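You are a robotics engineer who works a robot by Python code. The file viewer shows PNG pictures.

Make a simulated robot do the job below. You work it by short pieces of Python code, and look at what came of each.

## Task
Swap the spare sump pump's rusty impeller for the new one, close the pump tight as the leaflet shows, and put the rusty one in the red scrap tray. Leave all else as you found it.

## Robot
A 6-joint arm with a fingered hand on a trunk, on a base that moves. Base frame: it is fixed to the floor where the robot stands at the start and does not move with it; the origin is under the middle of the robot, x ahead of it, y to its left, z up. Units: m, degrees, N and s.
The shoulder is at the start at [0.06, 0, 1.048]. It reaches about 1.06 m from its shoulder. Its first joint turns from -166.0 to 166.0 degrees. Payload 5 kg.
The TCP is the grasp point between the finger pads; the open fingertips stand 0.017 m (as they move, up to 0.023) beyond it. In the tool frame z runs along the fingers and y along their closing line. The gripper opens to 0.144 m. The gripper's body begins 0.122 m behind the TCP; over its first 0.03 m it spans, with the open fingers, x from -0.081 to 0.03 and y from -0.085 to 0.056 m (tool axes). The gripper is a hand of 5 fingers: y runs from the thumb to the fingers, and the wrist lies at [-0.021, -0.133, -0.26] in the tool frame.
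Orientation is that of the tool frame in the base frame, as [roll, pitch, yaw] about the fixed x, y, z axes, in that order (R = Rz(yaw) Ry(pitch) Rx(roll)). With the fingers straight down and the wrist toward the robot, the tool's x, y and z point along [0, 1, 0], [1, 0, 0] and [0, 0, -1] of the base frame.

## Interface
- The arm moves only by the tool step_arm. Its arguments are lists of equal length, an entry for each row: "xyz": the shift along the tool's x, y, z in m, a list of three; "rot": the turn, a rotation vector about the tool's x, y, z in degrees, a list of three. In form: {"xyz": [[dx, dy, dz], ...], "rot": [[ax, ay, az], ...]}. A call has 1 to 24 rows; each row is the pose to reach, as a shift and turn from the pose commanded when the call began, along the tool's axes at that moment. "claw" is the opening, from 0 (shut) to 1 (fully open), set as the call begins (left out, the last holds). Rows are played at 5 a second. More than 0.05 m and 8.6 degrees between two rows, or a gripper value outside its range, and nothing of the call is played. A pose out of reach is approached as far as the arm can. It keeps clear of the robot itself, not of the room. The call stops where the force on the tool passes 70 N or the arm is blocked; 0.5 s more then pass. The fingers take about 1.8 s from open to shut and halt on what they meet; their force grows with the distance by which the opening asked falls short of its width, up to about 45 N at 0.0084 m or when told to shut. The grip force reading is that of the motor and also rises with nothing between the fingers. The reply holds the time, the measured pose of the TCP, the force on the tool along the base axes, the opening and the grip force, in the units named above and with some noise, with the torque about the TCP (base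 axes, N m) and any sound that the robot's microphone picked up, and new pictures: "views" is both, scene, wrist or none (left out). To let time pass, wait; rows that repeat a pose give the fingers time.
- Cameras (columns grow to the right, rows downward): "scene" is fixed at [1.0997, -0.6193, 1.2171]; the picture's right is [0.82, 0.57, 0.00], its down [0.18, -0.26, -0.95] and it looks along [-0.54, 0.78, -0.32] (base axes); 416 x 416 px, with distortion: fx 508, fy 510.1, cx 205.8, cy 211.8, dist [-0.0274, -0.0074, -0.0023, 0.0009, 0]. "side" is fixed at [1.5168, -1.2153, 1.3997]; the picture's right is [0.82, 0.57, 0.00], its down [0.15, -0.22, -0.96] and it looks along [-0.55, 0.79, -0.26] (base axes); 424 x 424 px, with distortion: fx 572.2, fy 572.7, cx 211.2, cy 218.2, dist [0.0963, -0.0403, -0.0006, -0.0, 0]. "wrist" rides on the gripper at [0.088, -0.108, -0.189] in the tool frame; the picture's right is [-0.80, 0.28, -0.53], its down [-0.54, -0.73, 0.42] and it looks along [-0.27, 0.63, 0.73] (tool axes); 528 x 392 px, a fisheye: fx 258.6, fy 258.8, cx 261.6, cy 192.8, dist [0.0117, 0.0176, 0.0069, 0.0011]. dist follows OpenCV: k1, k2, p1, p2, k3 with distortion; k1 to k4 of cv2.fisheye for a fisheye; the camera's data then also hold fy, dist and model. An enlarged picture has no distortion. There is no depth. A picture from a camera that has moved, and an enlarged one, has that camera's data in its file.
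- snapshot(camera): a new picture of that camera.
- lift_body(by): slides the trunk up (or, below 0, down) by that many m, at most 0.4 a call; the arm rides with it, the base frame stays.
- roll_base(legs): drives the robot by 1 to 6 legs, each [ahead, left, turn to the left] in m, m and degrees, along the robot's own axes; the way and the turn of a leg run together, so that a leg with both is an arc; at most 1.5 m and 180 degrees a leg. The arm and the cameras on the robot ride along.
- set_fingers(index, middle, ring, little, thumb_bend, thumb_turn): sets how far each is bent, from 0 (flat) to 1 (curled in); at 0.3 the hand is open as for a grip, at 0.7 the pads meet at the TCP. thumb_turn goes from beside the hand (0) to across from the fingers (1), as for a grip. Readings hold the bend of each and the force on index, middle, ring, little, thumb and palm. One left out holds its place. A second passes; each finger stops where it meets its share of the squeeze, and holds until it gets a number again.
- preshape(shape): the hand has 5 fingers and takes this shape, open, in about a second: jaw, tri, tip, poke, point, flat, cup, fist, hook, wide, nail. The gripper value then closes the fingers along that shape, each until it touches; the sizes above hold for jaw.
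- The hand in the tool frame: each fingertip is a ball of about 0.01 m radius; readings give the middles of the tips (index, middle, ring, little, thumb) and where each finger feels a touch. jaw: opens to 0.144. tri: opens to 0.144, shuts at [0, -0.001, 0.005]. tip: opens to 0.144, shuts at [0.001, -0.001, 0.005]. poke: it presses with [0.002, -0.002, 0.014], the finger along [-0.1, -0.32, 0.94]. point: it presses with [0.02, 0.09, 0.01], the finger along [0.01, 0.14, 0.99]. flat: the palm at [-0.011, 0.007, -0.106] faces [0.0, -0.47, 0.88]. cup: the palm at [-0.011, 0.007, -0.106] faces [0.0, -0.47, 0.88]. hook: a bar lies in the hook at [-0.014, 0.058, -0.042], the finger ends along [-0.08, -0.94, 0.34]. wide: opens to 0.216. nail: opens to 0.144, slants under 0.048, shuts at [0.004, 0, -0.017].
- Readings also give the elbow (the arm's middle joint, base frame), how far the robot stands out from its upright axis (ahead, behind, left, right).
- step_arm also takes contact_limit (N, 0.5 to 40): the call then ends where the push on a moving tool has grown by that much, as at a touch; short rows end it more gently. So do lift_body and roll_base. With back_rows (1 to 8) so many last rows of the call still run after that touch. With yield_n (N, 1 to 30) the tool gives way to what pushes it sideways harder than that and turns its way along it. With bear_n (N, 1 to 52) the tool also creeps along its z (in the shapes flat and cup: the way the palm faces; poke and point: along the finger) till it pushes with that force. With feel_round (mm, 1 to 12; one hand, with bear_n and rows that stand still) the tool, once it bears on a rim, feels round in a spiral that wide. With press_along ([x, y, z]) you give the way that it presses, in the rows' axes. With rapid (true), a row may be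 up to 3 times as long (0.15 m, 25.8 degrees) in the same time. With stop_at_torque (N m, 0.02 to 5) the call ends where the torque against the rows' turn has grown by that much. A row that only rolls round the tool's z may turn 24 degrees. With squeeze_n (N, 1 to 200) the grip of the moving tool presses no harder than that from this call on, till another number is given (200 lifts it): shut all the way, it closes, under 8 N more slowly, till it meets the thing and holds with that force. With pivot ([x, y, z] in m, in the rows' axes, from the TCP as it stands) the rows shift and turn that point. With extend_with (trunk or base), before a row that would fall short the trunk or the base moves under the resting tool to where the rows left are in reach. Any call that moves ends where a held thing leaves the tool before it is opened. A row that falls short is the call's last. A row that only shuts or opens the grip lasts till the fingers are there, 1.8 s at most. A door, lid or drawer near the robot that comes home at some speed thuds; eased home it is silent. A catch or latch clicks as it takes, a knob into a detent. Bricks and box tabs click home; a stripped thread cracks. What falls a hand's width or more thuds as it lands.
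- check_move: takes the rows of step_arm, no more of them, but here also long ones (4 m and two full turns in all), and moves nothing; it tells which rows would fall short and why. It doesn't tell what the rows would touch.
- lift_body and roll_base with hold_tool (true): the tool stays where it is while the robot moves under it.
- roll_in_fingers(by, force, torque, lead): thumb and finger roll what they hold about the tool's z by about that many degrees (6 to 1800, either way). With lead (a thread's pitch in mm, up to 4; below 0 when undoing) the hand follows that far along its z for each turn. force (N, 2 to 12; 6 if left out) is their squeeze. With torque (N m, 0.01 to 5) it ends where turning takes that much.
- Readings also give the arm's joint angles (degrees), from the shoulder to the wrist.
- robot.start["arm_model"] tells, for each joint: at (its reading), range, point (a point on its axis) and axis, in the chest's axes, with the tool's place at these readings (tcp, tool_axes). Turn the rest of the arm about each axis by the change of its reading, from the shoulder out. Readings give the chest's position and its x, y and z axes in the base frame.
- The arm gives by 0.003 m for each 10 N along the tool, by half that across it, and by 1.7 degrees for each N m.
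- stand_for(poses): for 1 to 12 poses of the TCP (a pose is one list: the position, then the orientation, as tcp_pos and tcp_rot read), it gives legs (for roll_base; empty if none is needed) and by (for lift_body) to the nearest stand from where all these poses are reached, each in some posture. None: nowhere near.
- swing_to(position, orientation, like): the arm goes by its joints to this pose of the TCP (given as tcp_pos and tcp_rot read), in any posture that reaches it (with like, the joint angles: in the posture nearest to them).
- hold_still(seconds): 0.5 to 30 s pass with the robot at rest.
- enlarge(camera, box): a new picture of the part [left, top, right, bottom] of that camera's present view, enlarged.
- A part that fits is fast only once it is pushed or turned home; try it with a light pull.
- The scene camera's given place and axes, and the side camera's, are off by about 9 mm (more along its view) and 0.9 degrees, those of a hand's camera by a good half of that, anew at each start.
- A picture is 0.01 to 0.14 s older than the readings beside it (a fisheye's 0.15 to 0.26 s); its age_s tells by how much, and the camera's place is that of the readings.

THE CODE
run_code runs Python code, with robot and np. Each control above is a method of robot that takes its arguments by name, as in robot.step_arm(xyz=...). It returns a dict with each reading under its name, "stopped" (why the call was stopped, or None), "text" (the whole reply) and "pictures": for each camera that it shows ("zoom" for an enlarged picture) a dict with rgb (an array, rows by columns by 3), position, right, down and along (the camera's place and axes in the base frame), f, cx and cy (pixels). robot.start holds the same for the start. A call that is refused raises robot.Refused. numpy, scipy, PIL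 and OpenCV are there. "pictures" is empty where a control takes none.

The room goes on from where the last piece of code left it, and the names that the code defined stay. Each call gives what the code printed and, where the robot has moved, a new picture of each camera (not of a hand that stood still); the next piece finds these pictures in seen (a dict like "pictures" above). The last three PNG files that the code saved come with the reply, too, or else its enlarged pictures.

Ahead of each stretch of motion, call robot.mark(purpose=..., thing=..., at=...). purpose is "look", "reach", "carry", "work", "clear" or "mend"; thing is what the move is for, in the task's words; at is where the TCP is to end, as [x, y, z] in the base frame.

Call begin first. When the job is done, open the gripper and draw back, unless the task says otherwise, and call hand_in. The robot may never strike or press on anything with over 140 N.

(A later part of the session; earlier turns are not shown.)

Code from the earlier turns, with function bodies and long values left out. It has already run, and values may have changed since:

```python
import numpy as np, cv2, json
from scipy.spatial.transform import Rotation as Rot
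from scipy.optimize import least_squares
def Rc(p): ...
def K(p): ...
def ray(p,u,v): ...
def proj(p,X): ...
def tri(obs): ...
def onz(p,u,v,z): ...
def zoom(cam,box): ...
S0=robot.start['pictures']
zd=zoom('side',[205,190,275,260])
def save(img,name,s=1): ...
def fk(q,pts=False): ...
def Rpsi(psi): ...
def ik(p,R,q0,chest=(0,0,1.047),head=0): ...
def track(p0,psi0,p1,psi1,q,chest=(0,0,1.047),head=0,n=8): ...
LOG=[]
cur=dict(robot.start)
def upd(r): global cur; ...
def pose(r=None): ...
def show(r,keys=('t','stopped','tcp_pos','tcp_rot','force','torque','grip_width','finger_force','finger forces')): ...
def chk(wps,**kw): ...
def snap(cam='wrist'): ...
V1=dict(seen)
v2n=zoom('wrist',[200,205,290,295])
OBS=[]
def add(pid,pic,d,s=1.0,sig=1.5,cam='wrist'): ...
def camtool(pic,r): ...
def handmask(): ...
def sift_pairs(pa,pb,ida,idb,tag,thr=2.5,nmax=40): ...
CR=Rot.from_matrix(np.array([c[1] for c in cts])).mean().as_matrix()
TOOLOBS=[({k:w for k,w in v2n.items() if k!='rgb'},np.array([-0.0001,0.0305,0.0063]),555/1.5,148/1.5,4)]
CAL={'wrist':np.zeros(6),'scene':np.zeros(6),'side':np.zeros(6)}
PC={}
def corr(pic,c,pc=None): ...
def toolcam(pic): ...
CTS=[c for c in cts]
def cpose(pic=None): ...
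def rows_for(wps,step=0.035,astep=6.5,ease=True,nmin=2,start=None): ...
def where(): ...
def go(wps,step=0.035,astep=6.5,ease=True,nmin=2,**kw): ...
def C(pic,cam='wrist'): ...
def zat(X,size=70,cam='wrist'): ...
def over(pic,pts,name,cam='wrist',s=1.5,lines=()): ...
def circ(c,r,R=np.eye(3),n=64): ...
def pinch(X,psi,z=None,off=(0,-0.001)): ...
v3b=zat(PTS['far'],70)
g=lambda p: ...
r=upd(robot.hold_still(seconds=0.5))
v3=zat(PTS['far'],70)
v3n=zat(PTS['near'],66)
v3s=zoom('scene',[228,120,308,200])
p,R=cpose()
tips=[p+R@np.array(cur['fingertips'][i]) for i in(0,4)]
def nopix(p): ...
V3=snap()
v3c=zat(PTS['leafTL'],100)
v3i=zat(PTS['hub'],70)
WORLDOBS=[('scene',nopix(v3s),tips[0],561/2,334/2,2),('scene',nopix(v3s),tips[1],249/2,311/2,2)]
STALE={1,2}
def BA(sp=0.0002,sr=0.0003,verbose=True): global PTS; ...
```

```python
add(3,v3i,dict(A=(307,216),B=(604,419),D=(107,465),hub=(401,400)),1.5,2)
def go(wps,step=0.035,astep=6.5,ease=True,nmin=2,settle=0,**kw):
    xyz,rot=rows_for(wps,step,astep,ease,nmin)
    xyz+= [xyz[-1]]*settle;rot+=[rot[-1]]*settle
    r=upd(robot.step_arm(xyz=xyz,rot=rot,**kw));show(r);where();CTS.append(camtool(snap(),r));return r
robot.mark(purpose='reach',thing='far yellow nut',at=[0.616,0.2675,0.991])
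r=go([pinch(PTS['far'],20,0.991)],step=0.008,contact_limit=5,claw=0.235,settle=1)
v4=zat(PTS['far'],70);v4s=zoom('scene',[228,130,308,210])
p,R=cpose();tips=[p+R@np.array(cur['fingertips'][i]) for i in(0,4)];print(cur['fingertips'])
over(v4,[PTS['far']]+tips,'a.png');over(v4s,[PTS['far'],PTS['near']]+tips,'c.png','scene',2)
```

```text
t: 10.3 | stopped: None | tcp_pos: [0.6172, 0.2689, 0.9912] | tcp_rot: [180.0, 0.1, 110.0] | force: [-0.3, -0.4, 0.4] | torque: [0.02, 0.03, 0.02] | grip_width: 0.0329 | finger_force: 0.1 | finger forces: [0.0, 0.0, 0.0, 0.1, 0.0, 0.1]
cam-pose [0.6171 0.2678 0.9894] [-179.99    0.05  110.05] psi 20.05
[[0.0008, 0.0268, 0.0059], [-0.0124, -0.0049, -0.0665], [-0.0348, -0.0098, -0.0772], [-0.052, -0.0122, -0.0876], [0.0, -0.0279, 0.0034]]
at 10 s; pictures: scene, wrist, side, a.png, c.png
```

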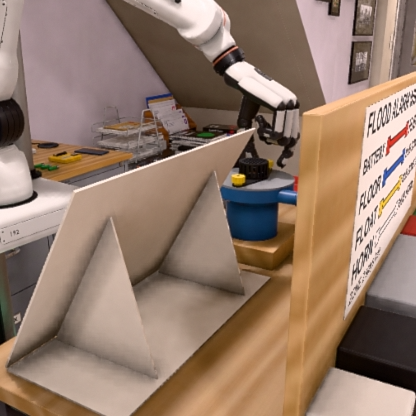

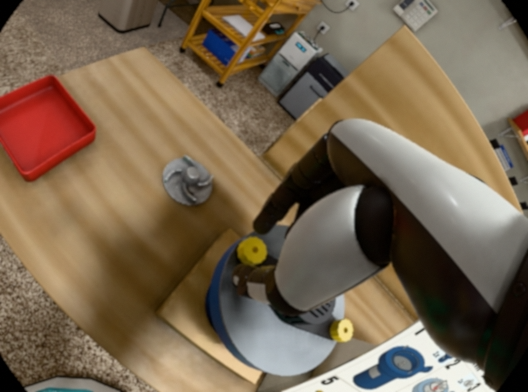

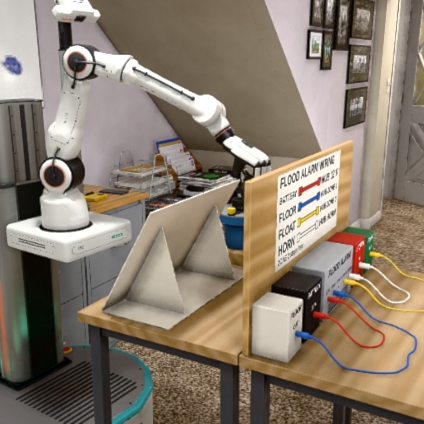

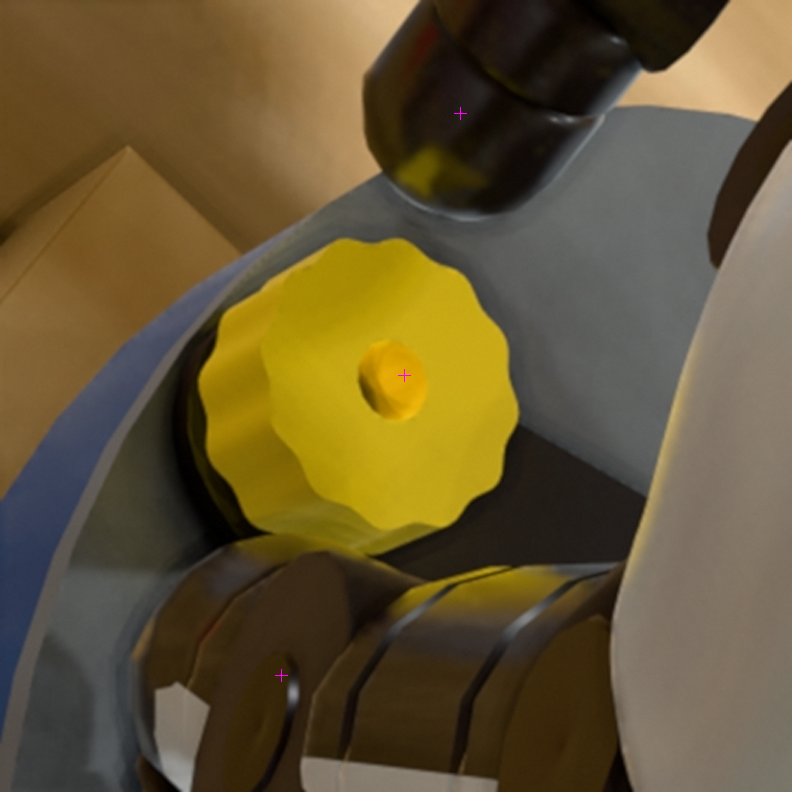

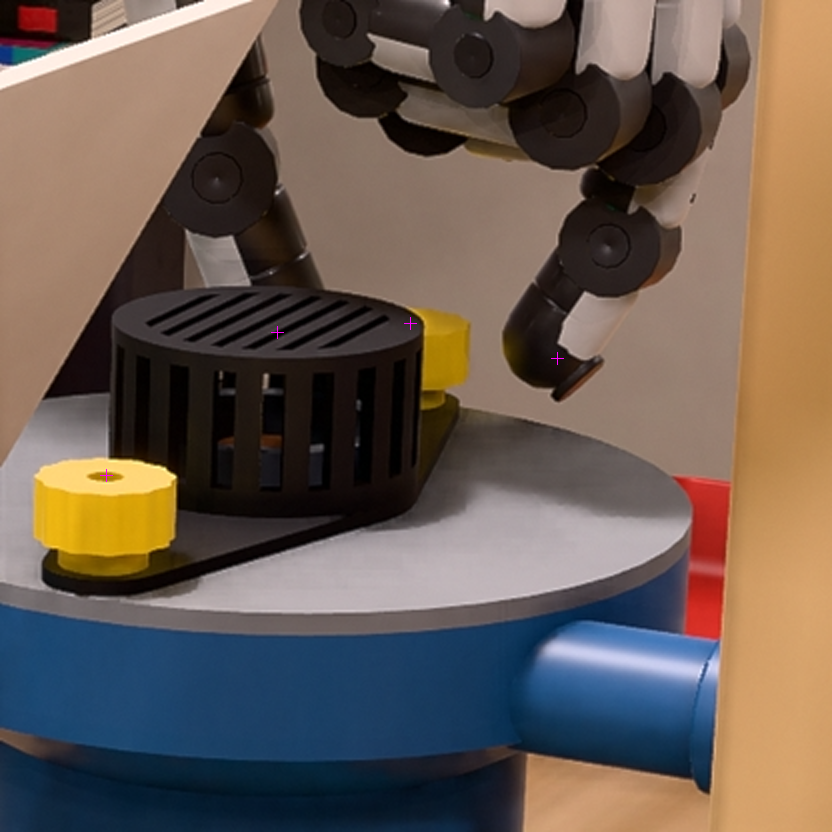

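```python
for c in CTS: print(c[0],np.degrees(Rot.from_matrix(c[1]@CR.T).as_rotvec()).round(2))
for r in [robot.start]+LOG:
    T=fk(r['joint angles']);pf=np.array(r['chest position'])+np.array(r['chest axes']).T@T[:3,3]
    print(r['t'],r['tcp_pos'],(np.array(r['tcp_pos'])-pf).round(4),r['chest position'])
print(snap()['position'],snap()['age_s'])
```

```text
[ 0.0883 -0.1088 -0.1883] [ 0.    0.02 -0.06]
[ 0.0898 -0.1074 -0.1889] [-0.01 -0.03  0.02]
[ 0.087  -0.1096 -0.1877] [0.01 0.01 0.03]
[ 0.0883 -0.1092 -0.1885] [-0.04  0.11  0.02]
[ 0.0872 -0.1091 -0.1866] [ 0.01  0.05 -0.05]
0.0 [0.4712, -0.22, 1.1394] [ 0.0006 -0.0008  0.0005] [0.0004, -0.0004, 1.047]
3.5 [0.4996, 0.1213, 1.1491] [-0.0001  0.0001  0.0004] [0.001, 0.0005, 1.0473]
4.4 [0.4996, 0.1211, 1.1493] [ 0.0002 -0.0002 -0.0002] [0.0009, 0.0005, 1.0473]
7.2 [0.6153, 0.2684, 1.0622] [0.0007 0.0008 0.0008] [0.0015, 0.0009, 1.0473]
8.4 [0.6151, 0.2674, 1.0141] [-0.0006  0.0008  0.0015] [0.0018, 0.0002, 1.046]
8.9 [0.6149, 0.2674, 1.0141] [-0.0002  0.0011  0.0024] [0.0018, 0.0001, 1.046]
10.3 [0.6172, 0.2689, 0.9912] [-0.0007  0.0017  0.0026] [0.0019, 0.0002, 1.046]
[0.4848 0.3138 1.1776] 0.211
at 10 s; pictures: none, as the robot has not moved
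```

```python
robot.mark(purpose='work',thing='far yellow nut',at=[0.616,0.2675,0.992])
r=upd(robot.roll_in_fingers(by=-360,force=8,lead=-1.0));print(r['text']);where()
v5=zat(PTS['far'],70);v5s=zoom('scene',[228,130,308,210])
over(v5,[PTS['far']],'a.png');over(v5s,[PTS['far'],PTS['near']],'c.png','scene',2)
```

```text
t: 76.2
tcp_pos: [0.6156, 0.2676, 0.9908]
tcp_rot: [180.0, 1.9, 90.2]
force: [-1.0, -0.9, 0.4]
mean force: [0.04, 0.35, -0.12]
torque: [-0.01, 0.01, -0.01]
grip_width: 0.025
finger_force: 0.0
shape: tip
bend: [0.61, 0.93, 0.95, 0.96, 0.63, 1.0]
finger forces: [0.0, 0.0, 0.0, 0.0, 0.0, 0.0]
fingertips: [[0.001, 0.0239, 0.0063], [-0.0115, -0.0059, -0.0683], [-0.0348, -0.0098, -0.0772], [-0.0509, -0.0117, -0.0883], [-0.0003, -0.0252, 0.0041]]
joint angles: [-30.9, 10.5, 0.0, 104.2, -44.1, 43.6, 40.2]
elbow: [0.1474, 0.0543, 1.387]
trunk travel left (down, up): [-0.457, 0.133]
robot x, y, heading: [0.0001, 0.0023, -0.1]
stands out: [0.677, 0.319, 0.379, 0.319]
chest position: [0.0018, 0.0003, 1.046]
chest axes: [[1.0, 0.0, -0.0009], [0.0, 1.0, -0.0011], [0.0009, 0.0011, 1.0]]
fingers rolled: -340.0
strokes: 6
cam-pose [0.6169 0.2668 0.991 ] [179.94   1.8   90.19] psi 0.19
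at 76 s; pictures: scene, wrist, side, a.png, c.png
```

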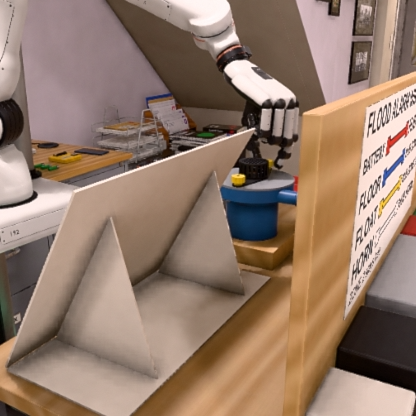

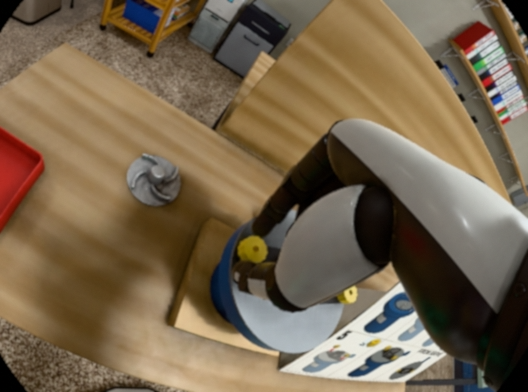

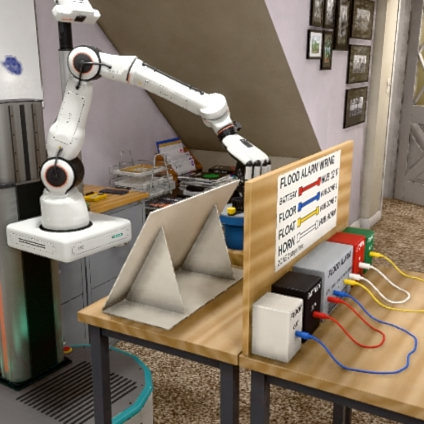

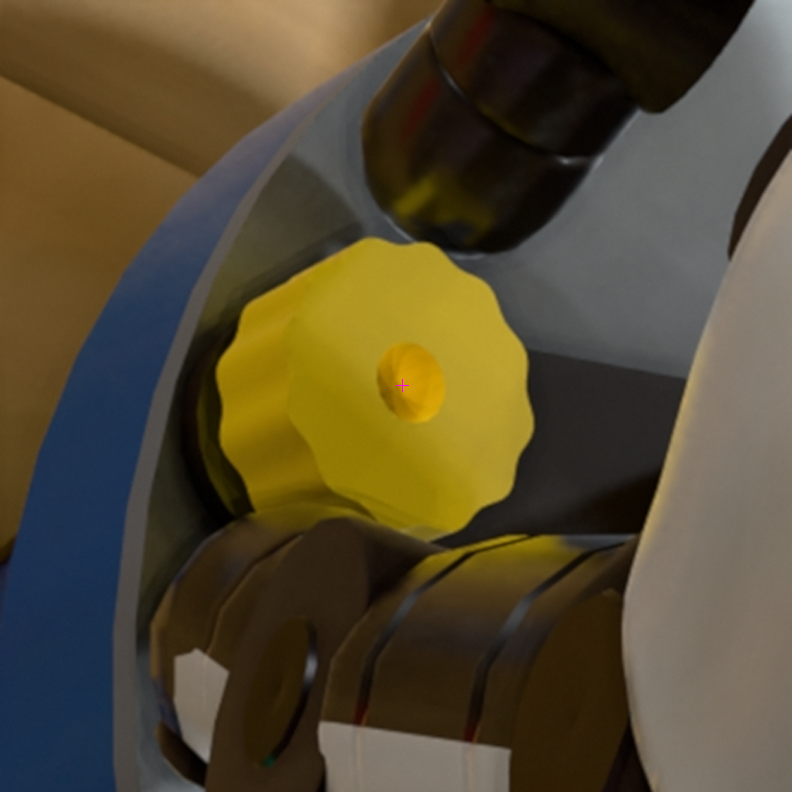

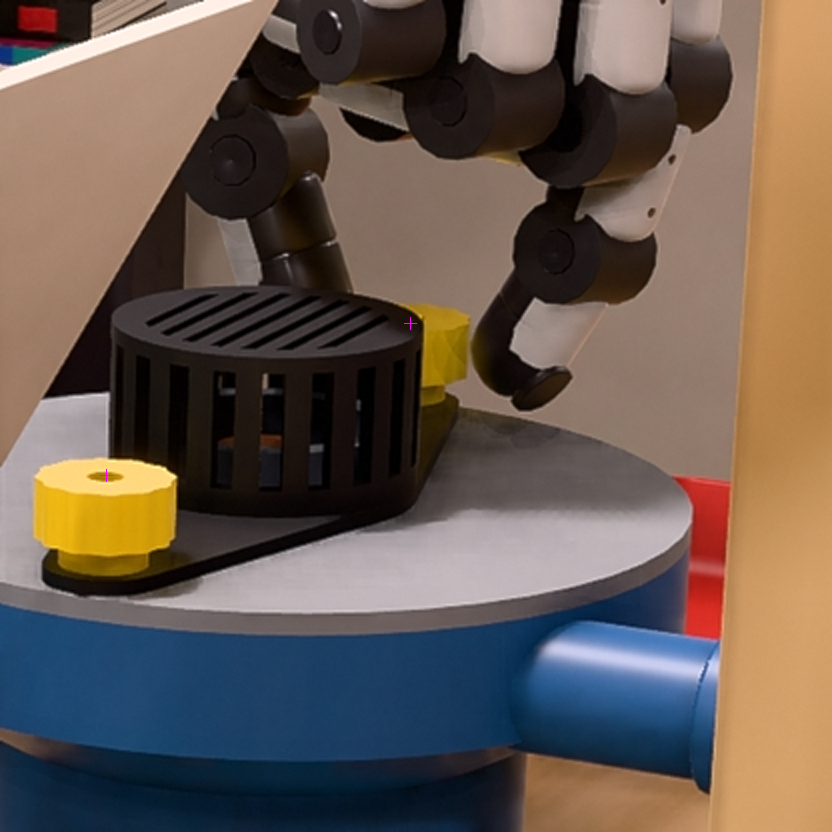

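```python
import time
def ymask(p):
    a=p['rgb'].astype(float);return np.clip(((a[...,0]+a[...,1])/2-a[...,2]-30)/50,0,1)
for p in(v4s,v5s):
    m=ymask(p)[140:215,213:232]
    col=m[:,4:12].mean(1);print('top',140+np.argmax(col>0.5),(140+ (1-col[:25]).sum()).round(2),'sum',col.sum().round(2))
a=np.hstack([p['rgb'][140:220,190:250] for p in(v4s,v5s)]);save(a,'a.png',8)
print(cur['text'][-300:], cur['stopped'])
```

```text
top 155 155.34 sum 47.04
top 153 153.04 sum 47.52
4, 0.0543, 1.387]
trunk travel left (down, up): [-0.457, 0.133]
robot x, y, heading: [0.0001, 0.0023, -0.1]
stands out: [0.677, 0.319, 0.379, 0.319]
chest position: [0.0018, 0.0003, 1.046]
chest axes: [[1.0, 0.0, -0.0009], [0.0, 1.0, -0.0011], [0.0009, 0.0011, 1.0]]
fingers rolled: -340.0
strokes: 6 None
at 76 s; pictures: a.png
```

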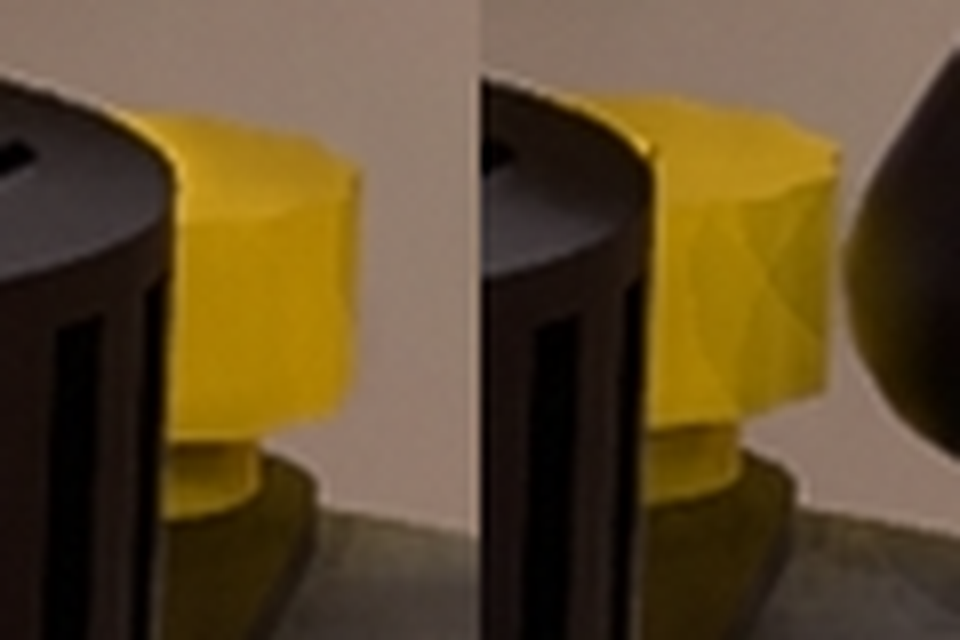

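```python
t0=time.time()
r=upd(robot.roll_in_fingers(by=-1800,force=8,lead=-1.0));print(r['stopped']);print(r['text']);where();print(time.time()-t0)
v6=zat(PTS['far'],70);v6s=zoom('scene',[228,130,308,210])
over(v6,[PTS['far']],'a.png');over(v6s,[PTS['far'],PTS['near']],'c.png','scene',2)
```

```text
None
t: 145.7
tcp_pos: [0.6167, 0.2673, 0.9934]
tcp_rot: [-179.8, 3.6, 90.9]
force: [-0.7, 0.1, 0.6]
mean force: [-0.08, -0.28, -0.47]
torque: [0.01, 0.0, 0.0]
grip_width: 0.0267
finger_force: 0.1
shape: tip
bend: [0.6, 0.93, 0.95, 0.96, 0.62, 1.0]
finger forces: [0.0, 0.0, 0.0, 0.0, 0.1, 0.0]
fingertips: [[0.0011, 0.0244, 0.006], [-0.0115, -0.0059, -0.0683], [-0.0367, -0.0103, -0.0788], [-0.0519, -0.0125, -0.088], [-0.0004, -0.0261, 0.005]]
joint angles: [-31.4, 11.0, 0.0, 103.3, -45.2, 45.4, 39.0]
elbow: [0.1534, 0.0545, 1.3873]
trunk travel left (down, up): [-0.457, 0.133]
robot x, y, heading: [0.0001, 0.0023, -0.1]
stands out: [0.678, 0.319, 0.383, 0.319]
chest position: [0.0018, 0.0003, 1.046]
chest axes: [[1.0, 0.0, -0.0009], [0.0, 1.0, -0.0011], [0.0009, 0.0011, 1.0]]
fingers rolled: -360.0
strokes: 6
cam-pose [0.6175 0.2674 0.9919] [-179.88    3.52   90.84] psi 0.84
128.4848334789276
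at 146 s; pictures: scene, wrist, side, a.png, c.png
```

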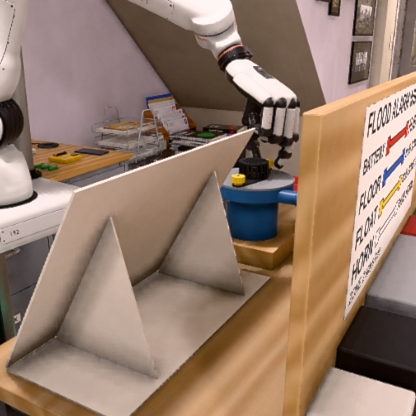

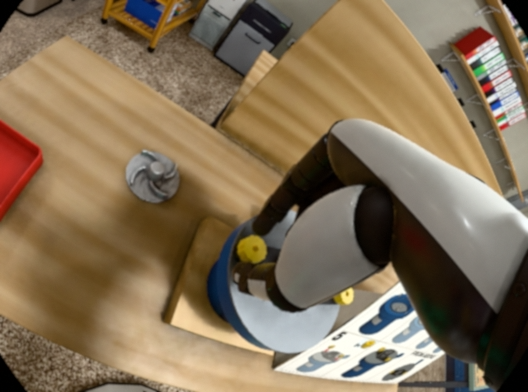

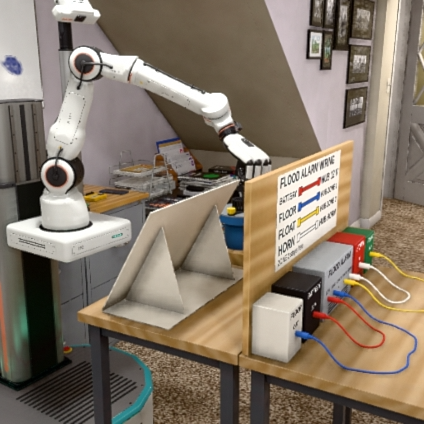

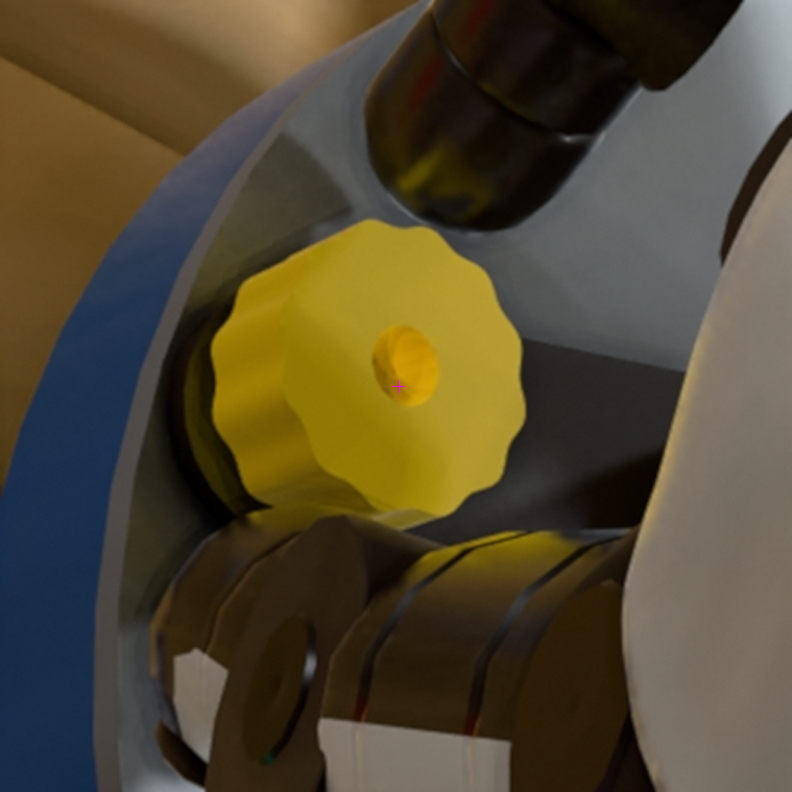

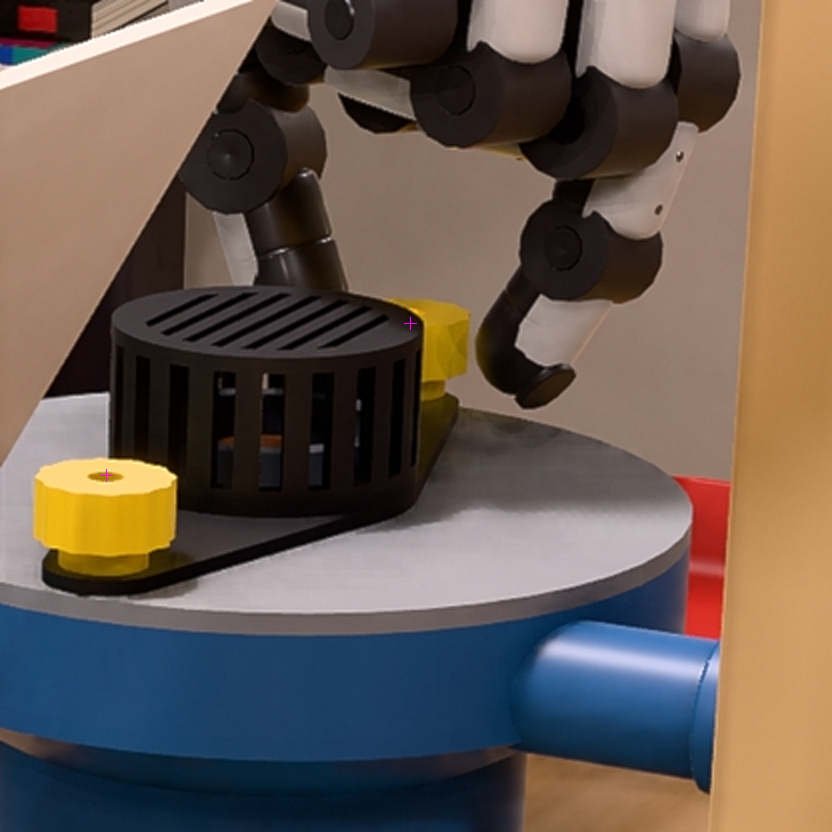

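```python
def meas(r=None):
    p1,R1=pose(r);p2,R2=cpose()
    return (p1+p2)/2,Rot.from_matrix(np.array([R1,R2])).mean().as_matrix()
def toolray(pic,u,v): return ray(corr(toolcam(pic),CAL['wrist']),u,v)
def rel_on(pic,u,v,dz,R):
    o,d=toolray(pic,u,v);o=R@o;d=R@d;return o+d*(dz-o[2])/d[2]   # world-axis offset from TCP
p,R=meas();off=rel_on(v6,406/1.5,366/1.5,0.991-p[2],R);print(p,off,p+off)
FAR=np.array([0.6153,0.2671,0.9891])
CMD=[np.r_[FAR[:2]-off[:2],p[2]],R]
def play(poses,quiet=False,**kw):
    p0,R0=CMD
    xyz=[(R0.T@(np.array(p)-p0)).round(6).tolist() for p,R in poses]
    rot=[np.degrees(Rot.from_matrix(R0.T@R).as_rotvec()).round(4).tolist() for p,R in poses]
    r=upd(robot.step_arm(xyz=xyz,rot=rot,**kw))
    if r['stopped']: CMD[0],CMD[1]=meas()
    else: CMD[0],CMD[1]=np.array(poses[-1][0],float),poses[-1][1]
    if not quiet: show(r,('t','stopped','tcp_pos','tcp_rot','force','mean force','torque','grip_width','finger_force','finger forces'))
    return r
def prof(n):
    w=np.ones(n)
    if n>=4: w[0]=.55;w[-1]=.5
    return np.cumsum(w)/w.sum()
PC0=np.array([0.0004,-0.0008,0.005])   # middle between the two tips, tool frame
def Rt(psi,tilt=0): return Rpsi(psi)@Rot.from_euler('y',-tilt,degrees=True).as_matrix()
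def hold(X,psi,tilt=0):
    R=Rt(psi,tilt);return np.array(X,float)-R@PC0,R
def lerp(a,b,t): return a[0]*(1-t)+b[0]*t,a[1]@Rot.from_rotvec(Rot.from_matrix(a[1].T@b[1]).as_rotvec()*t).as_matrix()
robot.mark(purpose='work',thing='far yellow nut',at=[0.616,0.267,0.992])
zc=0.991-0.004   # height of the tips' middles
a=(CMD[0].copy(),CMD[1].copy());b=hold([*FAR[:2],zc],-36)
r=play([lerp(a,b,t) for t in prof(6)],claw=0.235)
r=play([tuple(CMD)],claw=0,squeeze_n=10);print(r['fingertips'])
r=play([hold([*FAR[:2],zc+t*(0.00023+0.001)],-36+82*t) for t in prof(7)]+[hold([*FAR[:2],zc+0.00123],46)]*2);print(r['fingertips']);where()
v7=zat(FAR,70);v7s=zoom('scene',[228,130,308,210])
over(v7,[FAR+[0,0,0.002]],'a.png');over(v7s,[FAR,PTS['near']],'c.png','scene',2)
```

```text
[0.6171 0.2674 0.9927] [-0.0009  0.0002 -0.0017] [0.6162 0.2675 0.991 ]
t: 147.3 | stopped: None | tcp_pos: [0.6169, 0.265, 0.9919] | tcp_rot: [179.8, -0.4, 53.8] | force: [0.5, -0.5, 0.8] | mean force: None | torque: [0.0, 0.0, -0.01] | grip_width: 0.0286 | finger_force: 0.0 | finger forces: [0.0, 0.0, 0.0, 0.1, 0.0, 0.0]
t: 148.6 | stopped: None | tcp_pos: [0.6164, 0.2662, 0.9912] | tcp_rot: [179.9, -0.2, 54.0] | force: [-0.4, -0.1, 0.2] | mean force: [0.02, -0.16, -0.06] | torque: [-0.01, -0.03, -0.03] | grip_width: 0.018 | finger_force: 10.1 | finger forces: [10.1, 0.1, 0.1, 0.0, 10.2, 0.1]
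[[0.001, 0.0184, 0.0058], [-0.0128, -0.0048, -0.0758], [-0.035, -0.0086, -0.0861], [-0.0511, -0.0099, -0.0957], [0.0, -0.022, 0.0034]]
t: 150.8 | stopped: None | tcp_pos: [0.6179, 0.2671, 0.9926] | tcp_rot: [-180.0, 0.0, 135.8] | force: [1.4, 2.3, -0.5] | mean force: [1.55, 2.25, -0.16] | torque: [0.04, -0.04, -0.02] | grip_width: 0.017 | finger_force: 9.9 | finger forces: [11.3, 0.0, 0.1, 0.1, 9.0, 0.0]
[[0.0008, 0.0186, 0.0063], [-0.0122, -0.0044, -0.0828], [-0.0367, -0.0073, -0.0928], [-0.0512, -0.0062, -0.0998], [0.0013, -0.021, 0.0045]]
cam-pose [0.6187 0.2677 0.9919] [179.91   0.11 135.78] psi 45.78
at 151 s; pictures: scene, wrist, side, a.png, c.png
```

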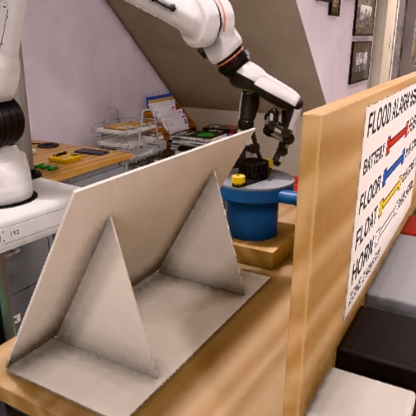

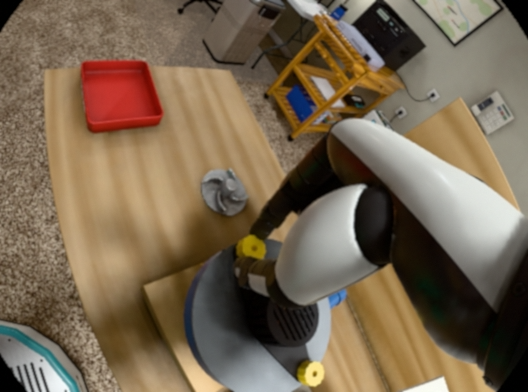

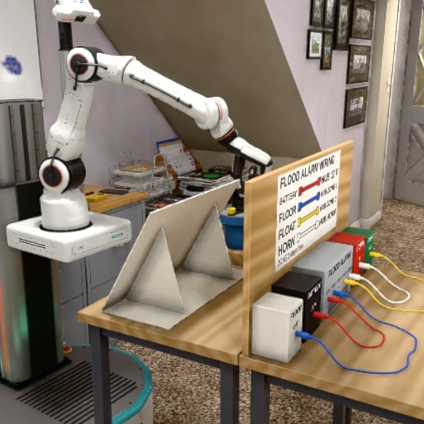

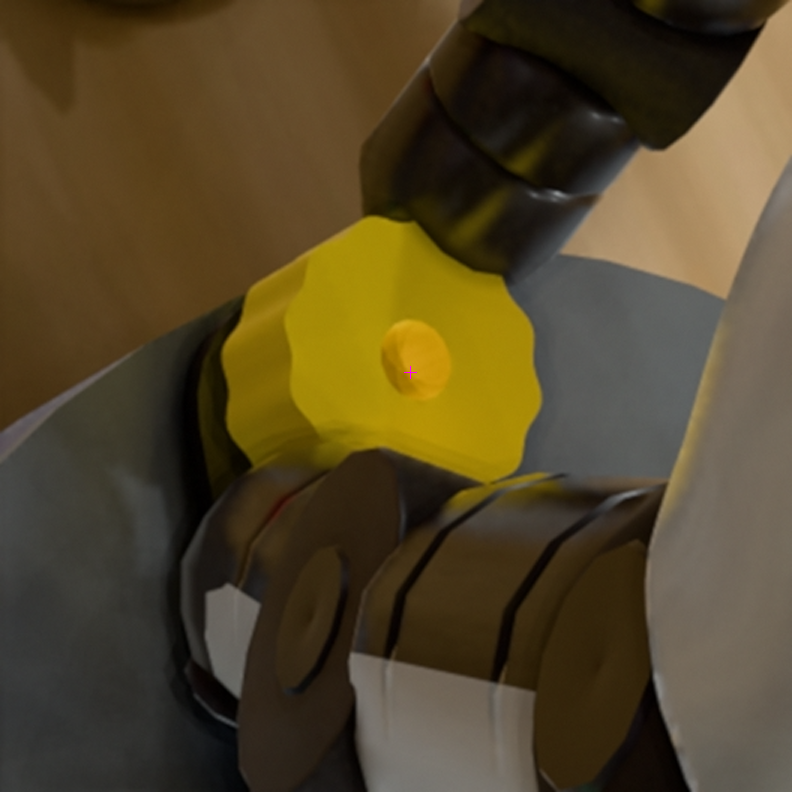

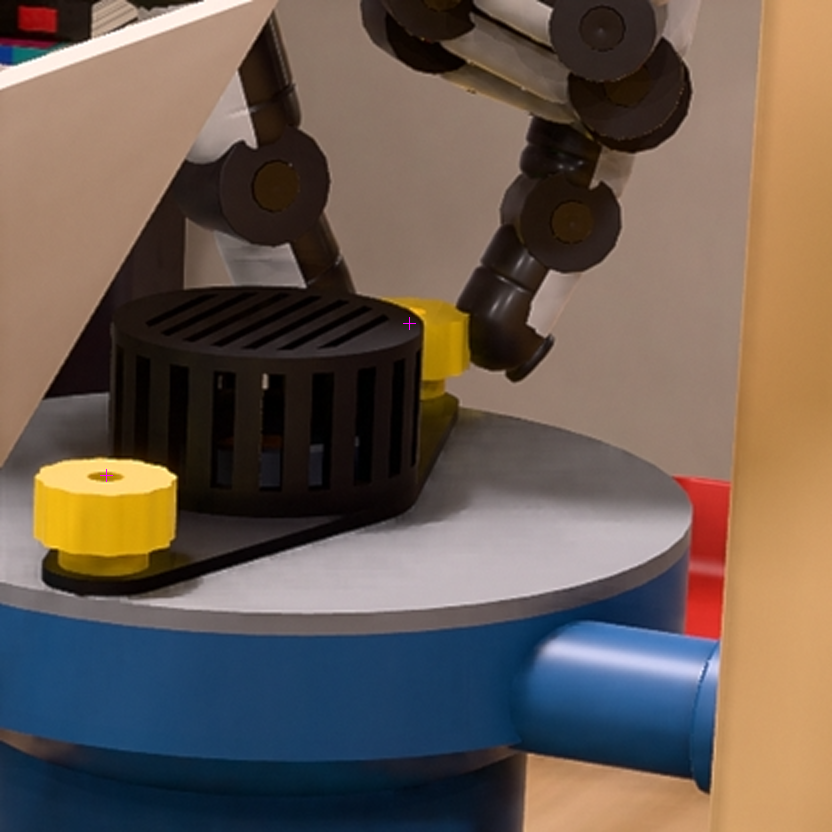

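```python
def far_h(p=None):
    p=p or zoom('scene',[228,130,308,210])
    m=ymask(p)[125:175,217:225].mean(1)
    i=np.argmax(m>0.5);top=125+i+3-m[max(0,i-4):i+3].sum()/max(m[i+2:i+5].mean(),.3)
    return top
h0=far_h(v4s)
def far_rise(p=None): return (h0-far_h(p))*1.02/2650/0.976
print([round(far_rise(p)*1000,2) for p in(v4s,v5s,v6s,v7s)])
AX_far=FAR[:2]+[-0.0007,0.0007]
PC0=np.array([0.0004,-0.0012,0.005])
def ret_prof(n):
    w=np.ones(n);w[0]=.1;w[1]=.5;w[-1]=.5
    return np.cumsum(w)/w.sum()
rise=far_rise(v7s);turned=700+82
def undo_stroke(ax,zc,a0,a1,tilt=0,pull=0.0015,sq=10,n=7,claw=0.25):
    cur_psi=a1;z_now=(CMD[0]+CMD[1]@PC0)[2];c_now=(CMD[0]+CMD[1]@PC0)
    r=play([hold(c_now*(1-t)+np.r_[ax,zc]*t,a1+(a0-a1)*t,tilt) for t in ret_prof(n)],claw=claw,quiet=True)
    if r['stopped']: show(r);return r
    w=r['grip_width']
    r=play([tuple(CMD)],claw=0,squeeze_n=sq,quiet=True);tp=np.array(r['fingertips']);g=r['grip_width']
    if r['stopped']: show(r);return r
    dz=(a1-a0)/360*0.001+pull
    r=play([hold([*ax,zc+t*dz],a0+(a1-a0)*t,tilt) for t in prof(n)],quiet=True)
    print(r['t'],r['stopped'],'open',w,'grip',g,r['grip_width'],'mid',((tp[0]+tp[4])/2).round(4),'F',r['force'],'T',r['torque'],r['tcp_pos'],end=' ')
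    return r
for k in range(4):
    r=undo_stroke(AX_far,FAR[2]+rise-0.0045,-36,46)
    if r['stopped']: break
    turned+=82;nr=far_rise();print('rise',round(nr*1000,2))
    d=nr-rise;rise=nr
    if d>0.0007: print('off?');break
v7=zat(FAR,70);v7s=zoom('scene',[228,130,308,210])
over(v7s,[FAR,PTS['near']],'c.png','scene',2)
```

```text
[np.float64(0.0), np.float64(0.91), np.float64(1.89), np.float64(2.13)]
156.8 None open 0.0351 grip 0.0217 0.0172 mid [ 0.0002 -0.0019  0.0044] F [0.2, -3.0, 0.0] T [0.0, -0.04, -0.02] [0.6163, 0.2674, 0.9929] rise 2.42
163.1 None open 0.0361 grip 0.0199 0.0214 mid [0.     0.0004 0.0045] F [-3.6, -4.0, -1.1] T [-0.01, 0.0, -0.02] [0.6165, 0.2663, 0.9919] rise 2.54
170.0 None open 0.0388 grip 0.0207 0.0206 mid [ 0.0012 -0.0014  0.0048] F [3.4, -2.0, -0.8] T [-0.01, -0.02, 0.02] [0.617, 0.2676, 0.992] rise 2.75
176.7 None open 0.0372 grip 0.0217 0.0213 mid [ 0.     -0.0024  0.0052] F [2.0, -0.4, -1.9] T [0.01, -0.01, -0.03] [0.6171, 0.2676, 0.9926] rise 3.05
at 177 s; pictures: scene, wrist, side, c.png
```

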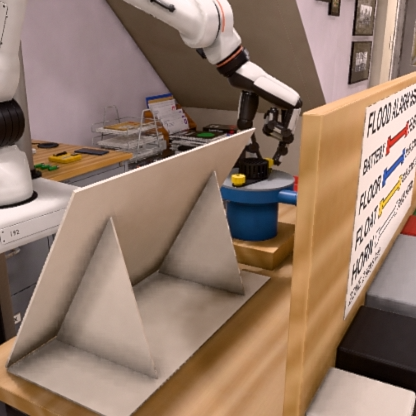

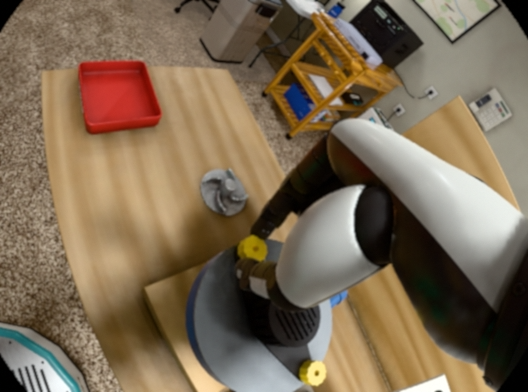

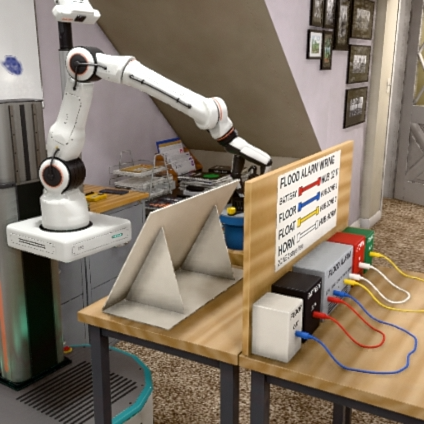

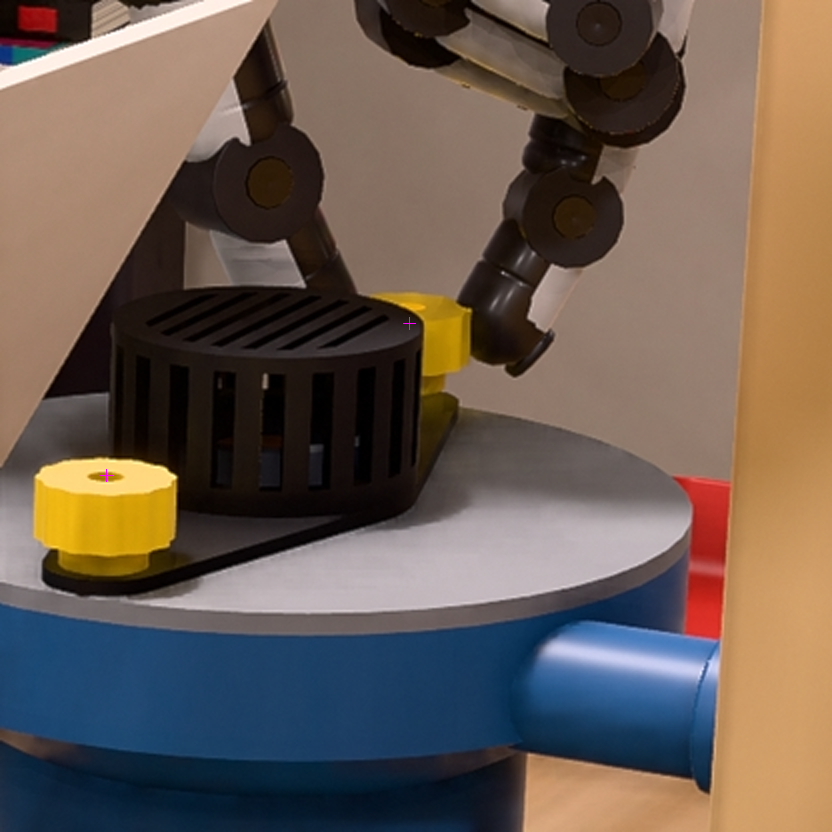

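```python
for k in range(10):
    r=undo_stroke(AX_far,FAR[2]+rise-0.004,-36,46,pull=0.002)
    if r['stopped']: break
    turned+=82;nr=far_rise();print('rise',round(nr*1000,2))
    d=nr-rise;rise=nr
    if d>0.00065 or d<-0.0003: print('off?');break
v7=zat(FAR,70);v7s=zoom('scene',[228,130,308,210])
over(v7,[FAR+[0,0,rise]],'a.png');over(v7s,[FAR,PTS['near']],'c.png','scene',2);print(turned)
```

```text
182.5 None open 0.0338 grip 0.0201 0.0191 mid [ 0.001  -0.0012  0.0054] F [-0.5, -0.5, -1.6] T [-0.03, 0.0, -0.03] [0.6168, 0.2673, 0.9931] rise 3.13
188.0 None open 0.0343 grip 0.0183 0.0176 mid [ 0.0004 -0.0012  0.0051] F [1.4, -2.5, -4.1] T [0.01, -0.03, -0.02] [0.6182, 0.2663, 0.994] rise 3.47
193.8 None open 0.0352 grip 0.0169 0.0169 mid [ 0.0006 -0.0015  0.0051] F [-0.6, -2.1, -0.4] T [0.0, 0.02, -0.01] [0.6167, 0.2684, 0.9922] rise 3.73
199.5 None open 0.0361 grip 0.0192 0.0202 mid [ 0.0002 -0.0004  0.0052] F [-0.7, -2.4, -2.3] T [0.0, -0.01, -0.01] [0.6165, 0.2653, 0.9945] rise 3.83
205.4 None open 0.0351 grip 0.0197 0.0201 mid [-0.0004 -0.0008  0.0049] F [0.3, 0.1, -0.2] T [0.03, 0.0, 0.03] [0.6155, 0.2674, 0.995] rise 7.39
off?
1520
at 205 s; pictures: scene, wrist, side, a.png, c.png
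```

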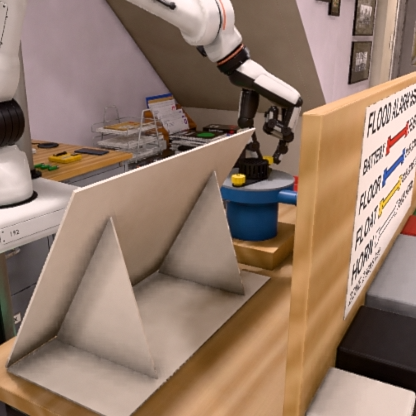

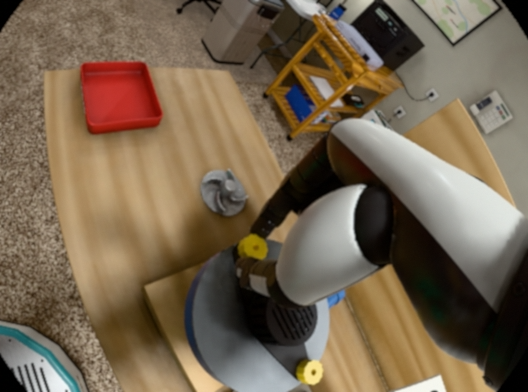

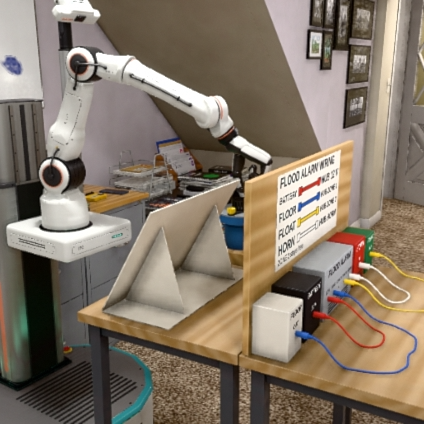

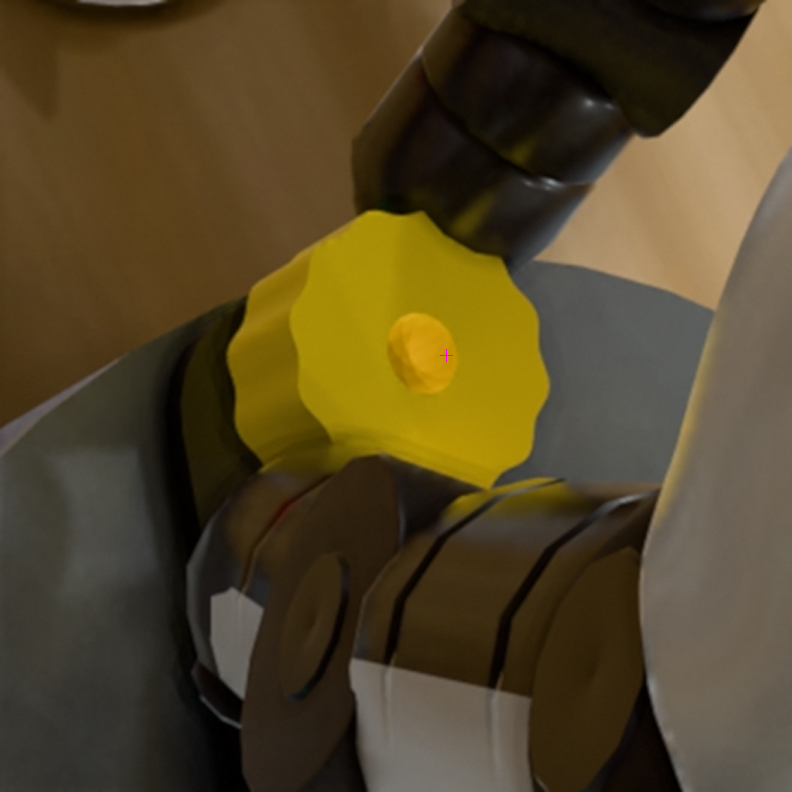

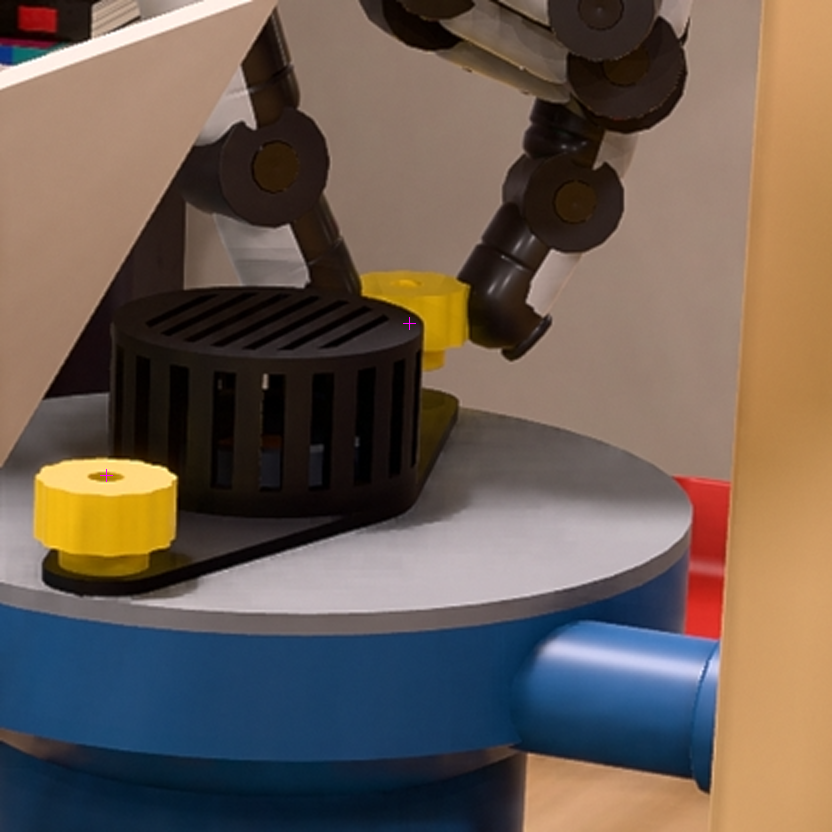

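```python
def path(wps,step=0.035,astep=6.5,first=None,last=None,nmin=2,smooth=True):
    P=[np.array(CMD[0],float)]+[np.array(w[0],float) for w in wps];Rs=[CMD[1]]+[w[1] for w in wps]
    st=[w[2] if len(w)>2 else step for w in wps]
    L=[max(np.linalg.norm(P[i+1]-P[i])/st[i],np.degrees(Rot.from_matrix(Rs[i].T@Rs[i+1]).magnitude())/astep,1e-6) for i in range(len(wps))]
    Cc=np.r_[0,np.cumsum(L)];tot=Cc[-1]
    n=int(max(nmin,np.ceil(tot+1.3)));assert n<=24,n
    w=np.ones(n)
    if n>=4: w[0]=.55;w[-1]=.35;w[-2]=.8
    out=[]
    for x in np.cumsum(w)/w.sum()*tot:
        i=max(0,min(len(L)-1,int(np.searchsorted(Cc,x-1e-9)-1)));t=(x-Cc[i])/L[i]
        out.append(lerp((P[i],Rs[i]),(P[i+1],Rs[i+1]),t))
    return out
def chkp(poses):
    p0,R0=CMD
    print(robot.check_move(xyz=[(R0.T@(np.array(p)-p0)).tolist() for p,R in poses],rot=[np.degrees(Rot.from_matrix(R0.T@R).as_rotvec()).tolist() for p,R in poses])['text'].split('\n')[0])
def down(d,step=0.004,lim=3,**kw):
    n=int(np.ceil(d/step));p,R=CMD[0].copy(),CMD[1]
    return play([(p-[0,0,d*(i+1)/n],R) for i in range(n)],contact_limit=lim,**kw)
NA=np.array([0.690,0.478])
R=Rt(46);p=CMD[0].copy()
ps=path([(p+[0,0,0.022],R,0.012),(np.array([0.65,0.37,1.015]),R),(np.r_[NA,0.93],R),(np.r_[NA,0.853],R,0.03)])
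chkp(ps)
robot.mark(purpose='carry',thing='far yellow nut',at=[0.69,0.478,0.84])
r=play(ps)
r=down(0.022,lim=2.5);where();print(r['fingertips'],CMD[0])
v8=zat(CMD[0],70);over(v8,[],'a.png')
```

```text
every row is in reach
t: 208.6 | stopped: None | tcp_pos: [0.6914, 0.4767, 0.8525] | tcp_rot: [-180.0, -0.1, 136.2] | force: [-1.0, -0.4, -1.1] | mean force: None | torque: [-0.03, -0.01, 0.02] | grip_width: 0.0184 | finger_force: 10.0 | finger forces: [8.7, 0.1, 0.1, 0.0, 8.8, 0.0]
t: 210.2 | stopped: stopped in row 6: the force on the tool changed by as much as was asked; the commanded pose now lies on the row's line, as far along as the tool got | tcp_pos: [0.6934, 0.477, 0.8375] | tcp_rot: [-179.8, -0.1, 135.9] | force: [-0.3, -0.4, 0.8] | mean force: None | torque: [0.05, -0.02, 0.01] | grip_width: 0.0179 | finger_force: 10.3 | finger forces: [10.9, 0.0, 0.1, 0.0, 9.2, 0.1]
cam-pose [0.6933 0.4783 0.8385] [-179.98   -0.09  136.01] psi 46.01
[[0.0008, 0.0192, 0.0057], [-0.0115, -0.0032, -0.0835], [-0.0366, -0.0056, -0.0925], [-0.0528, -0.0081, -0.1002], [0.0005, -0.0214, 0.0034]] [0.6933 0.4776 0.838 ]
at 210 s; pictures: scene, wrist, side, a.png
```

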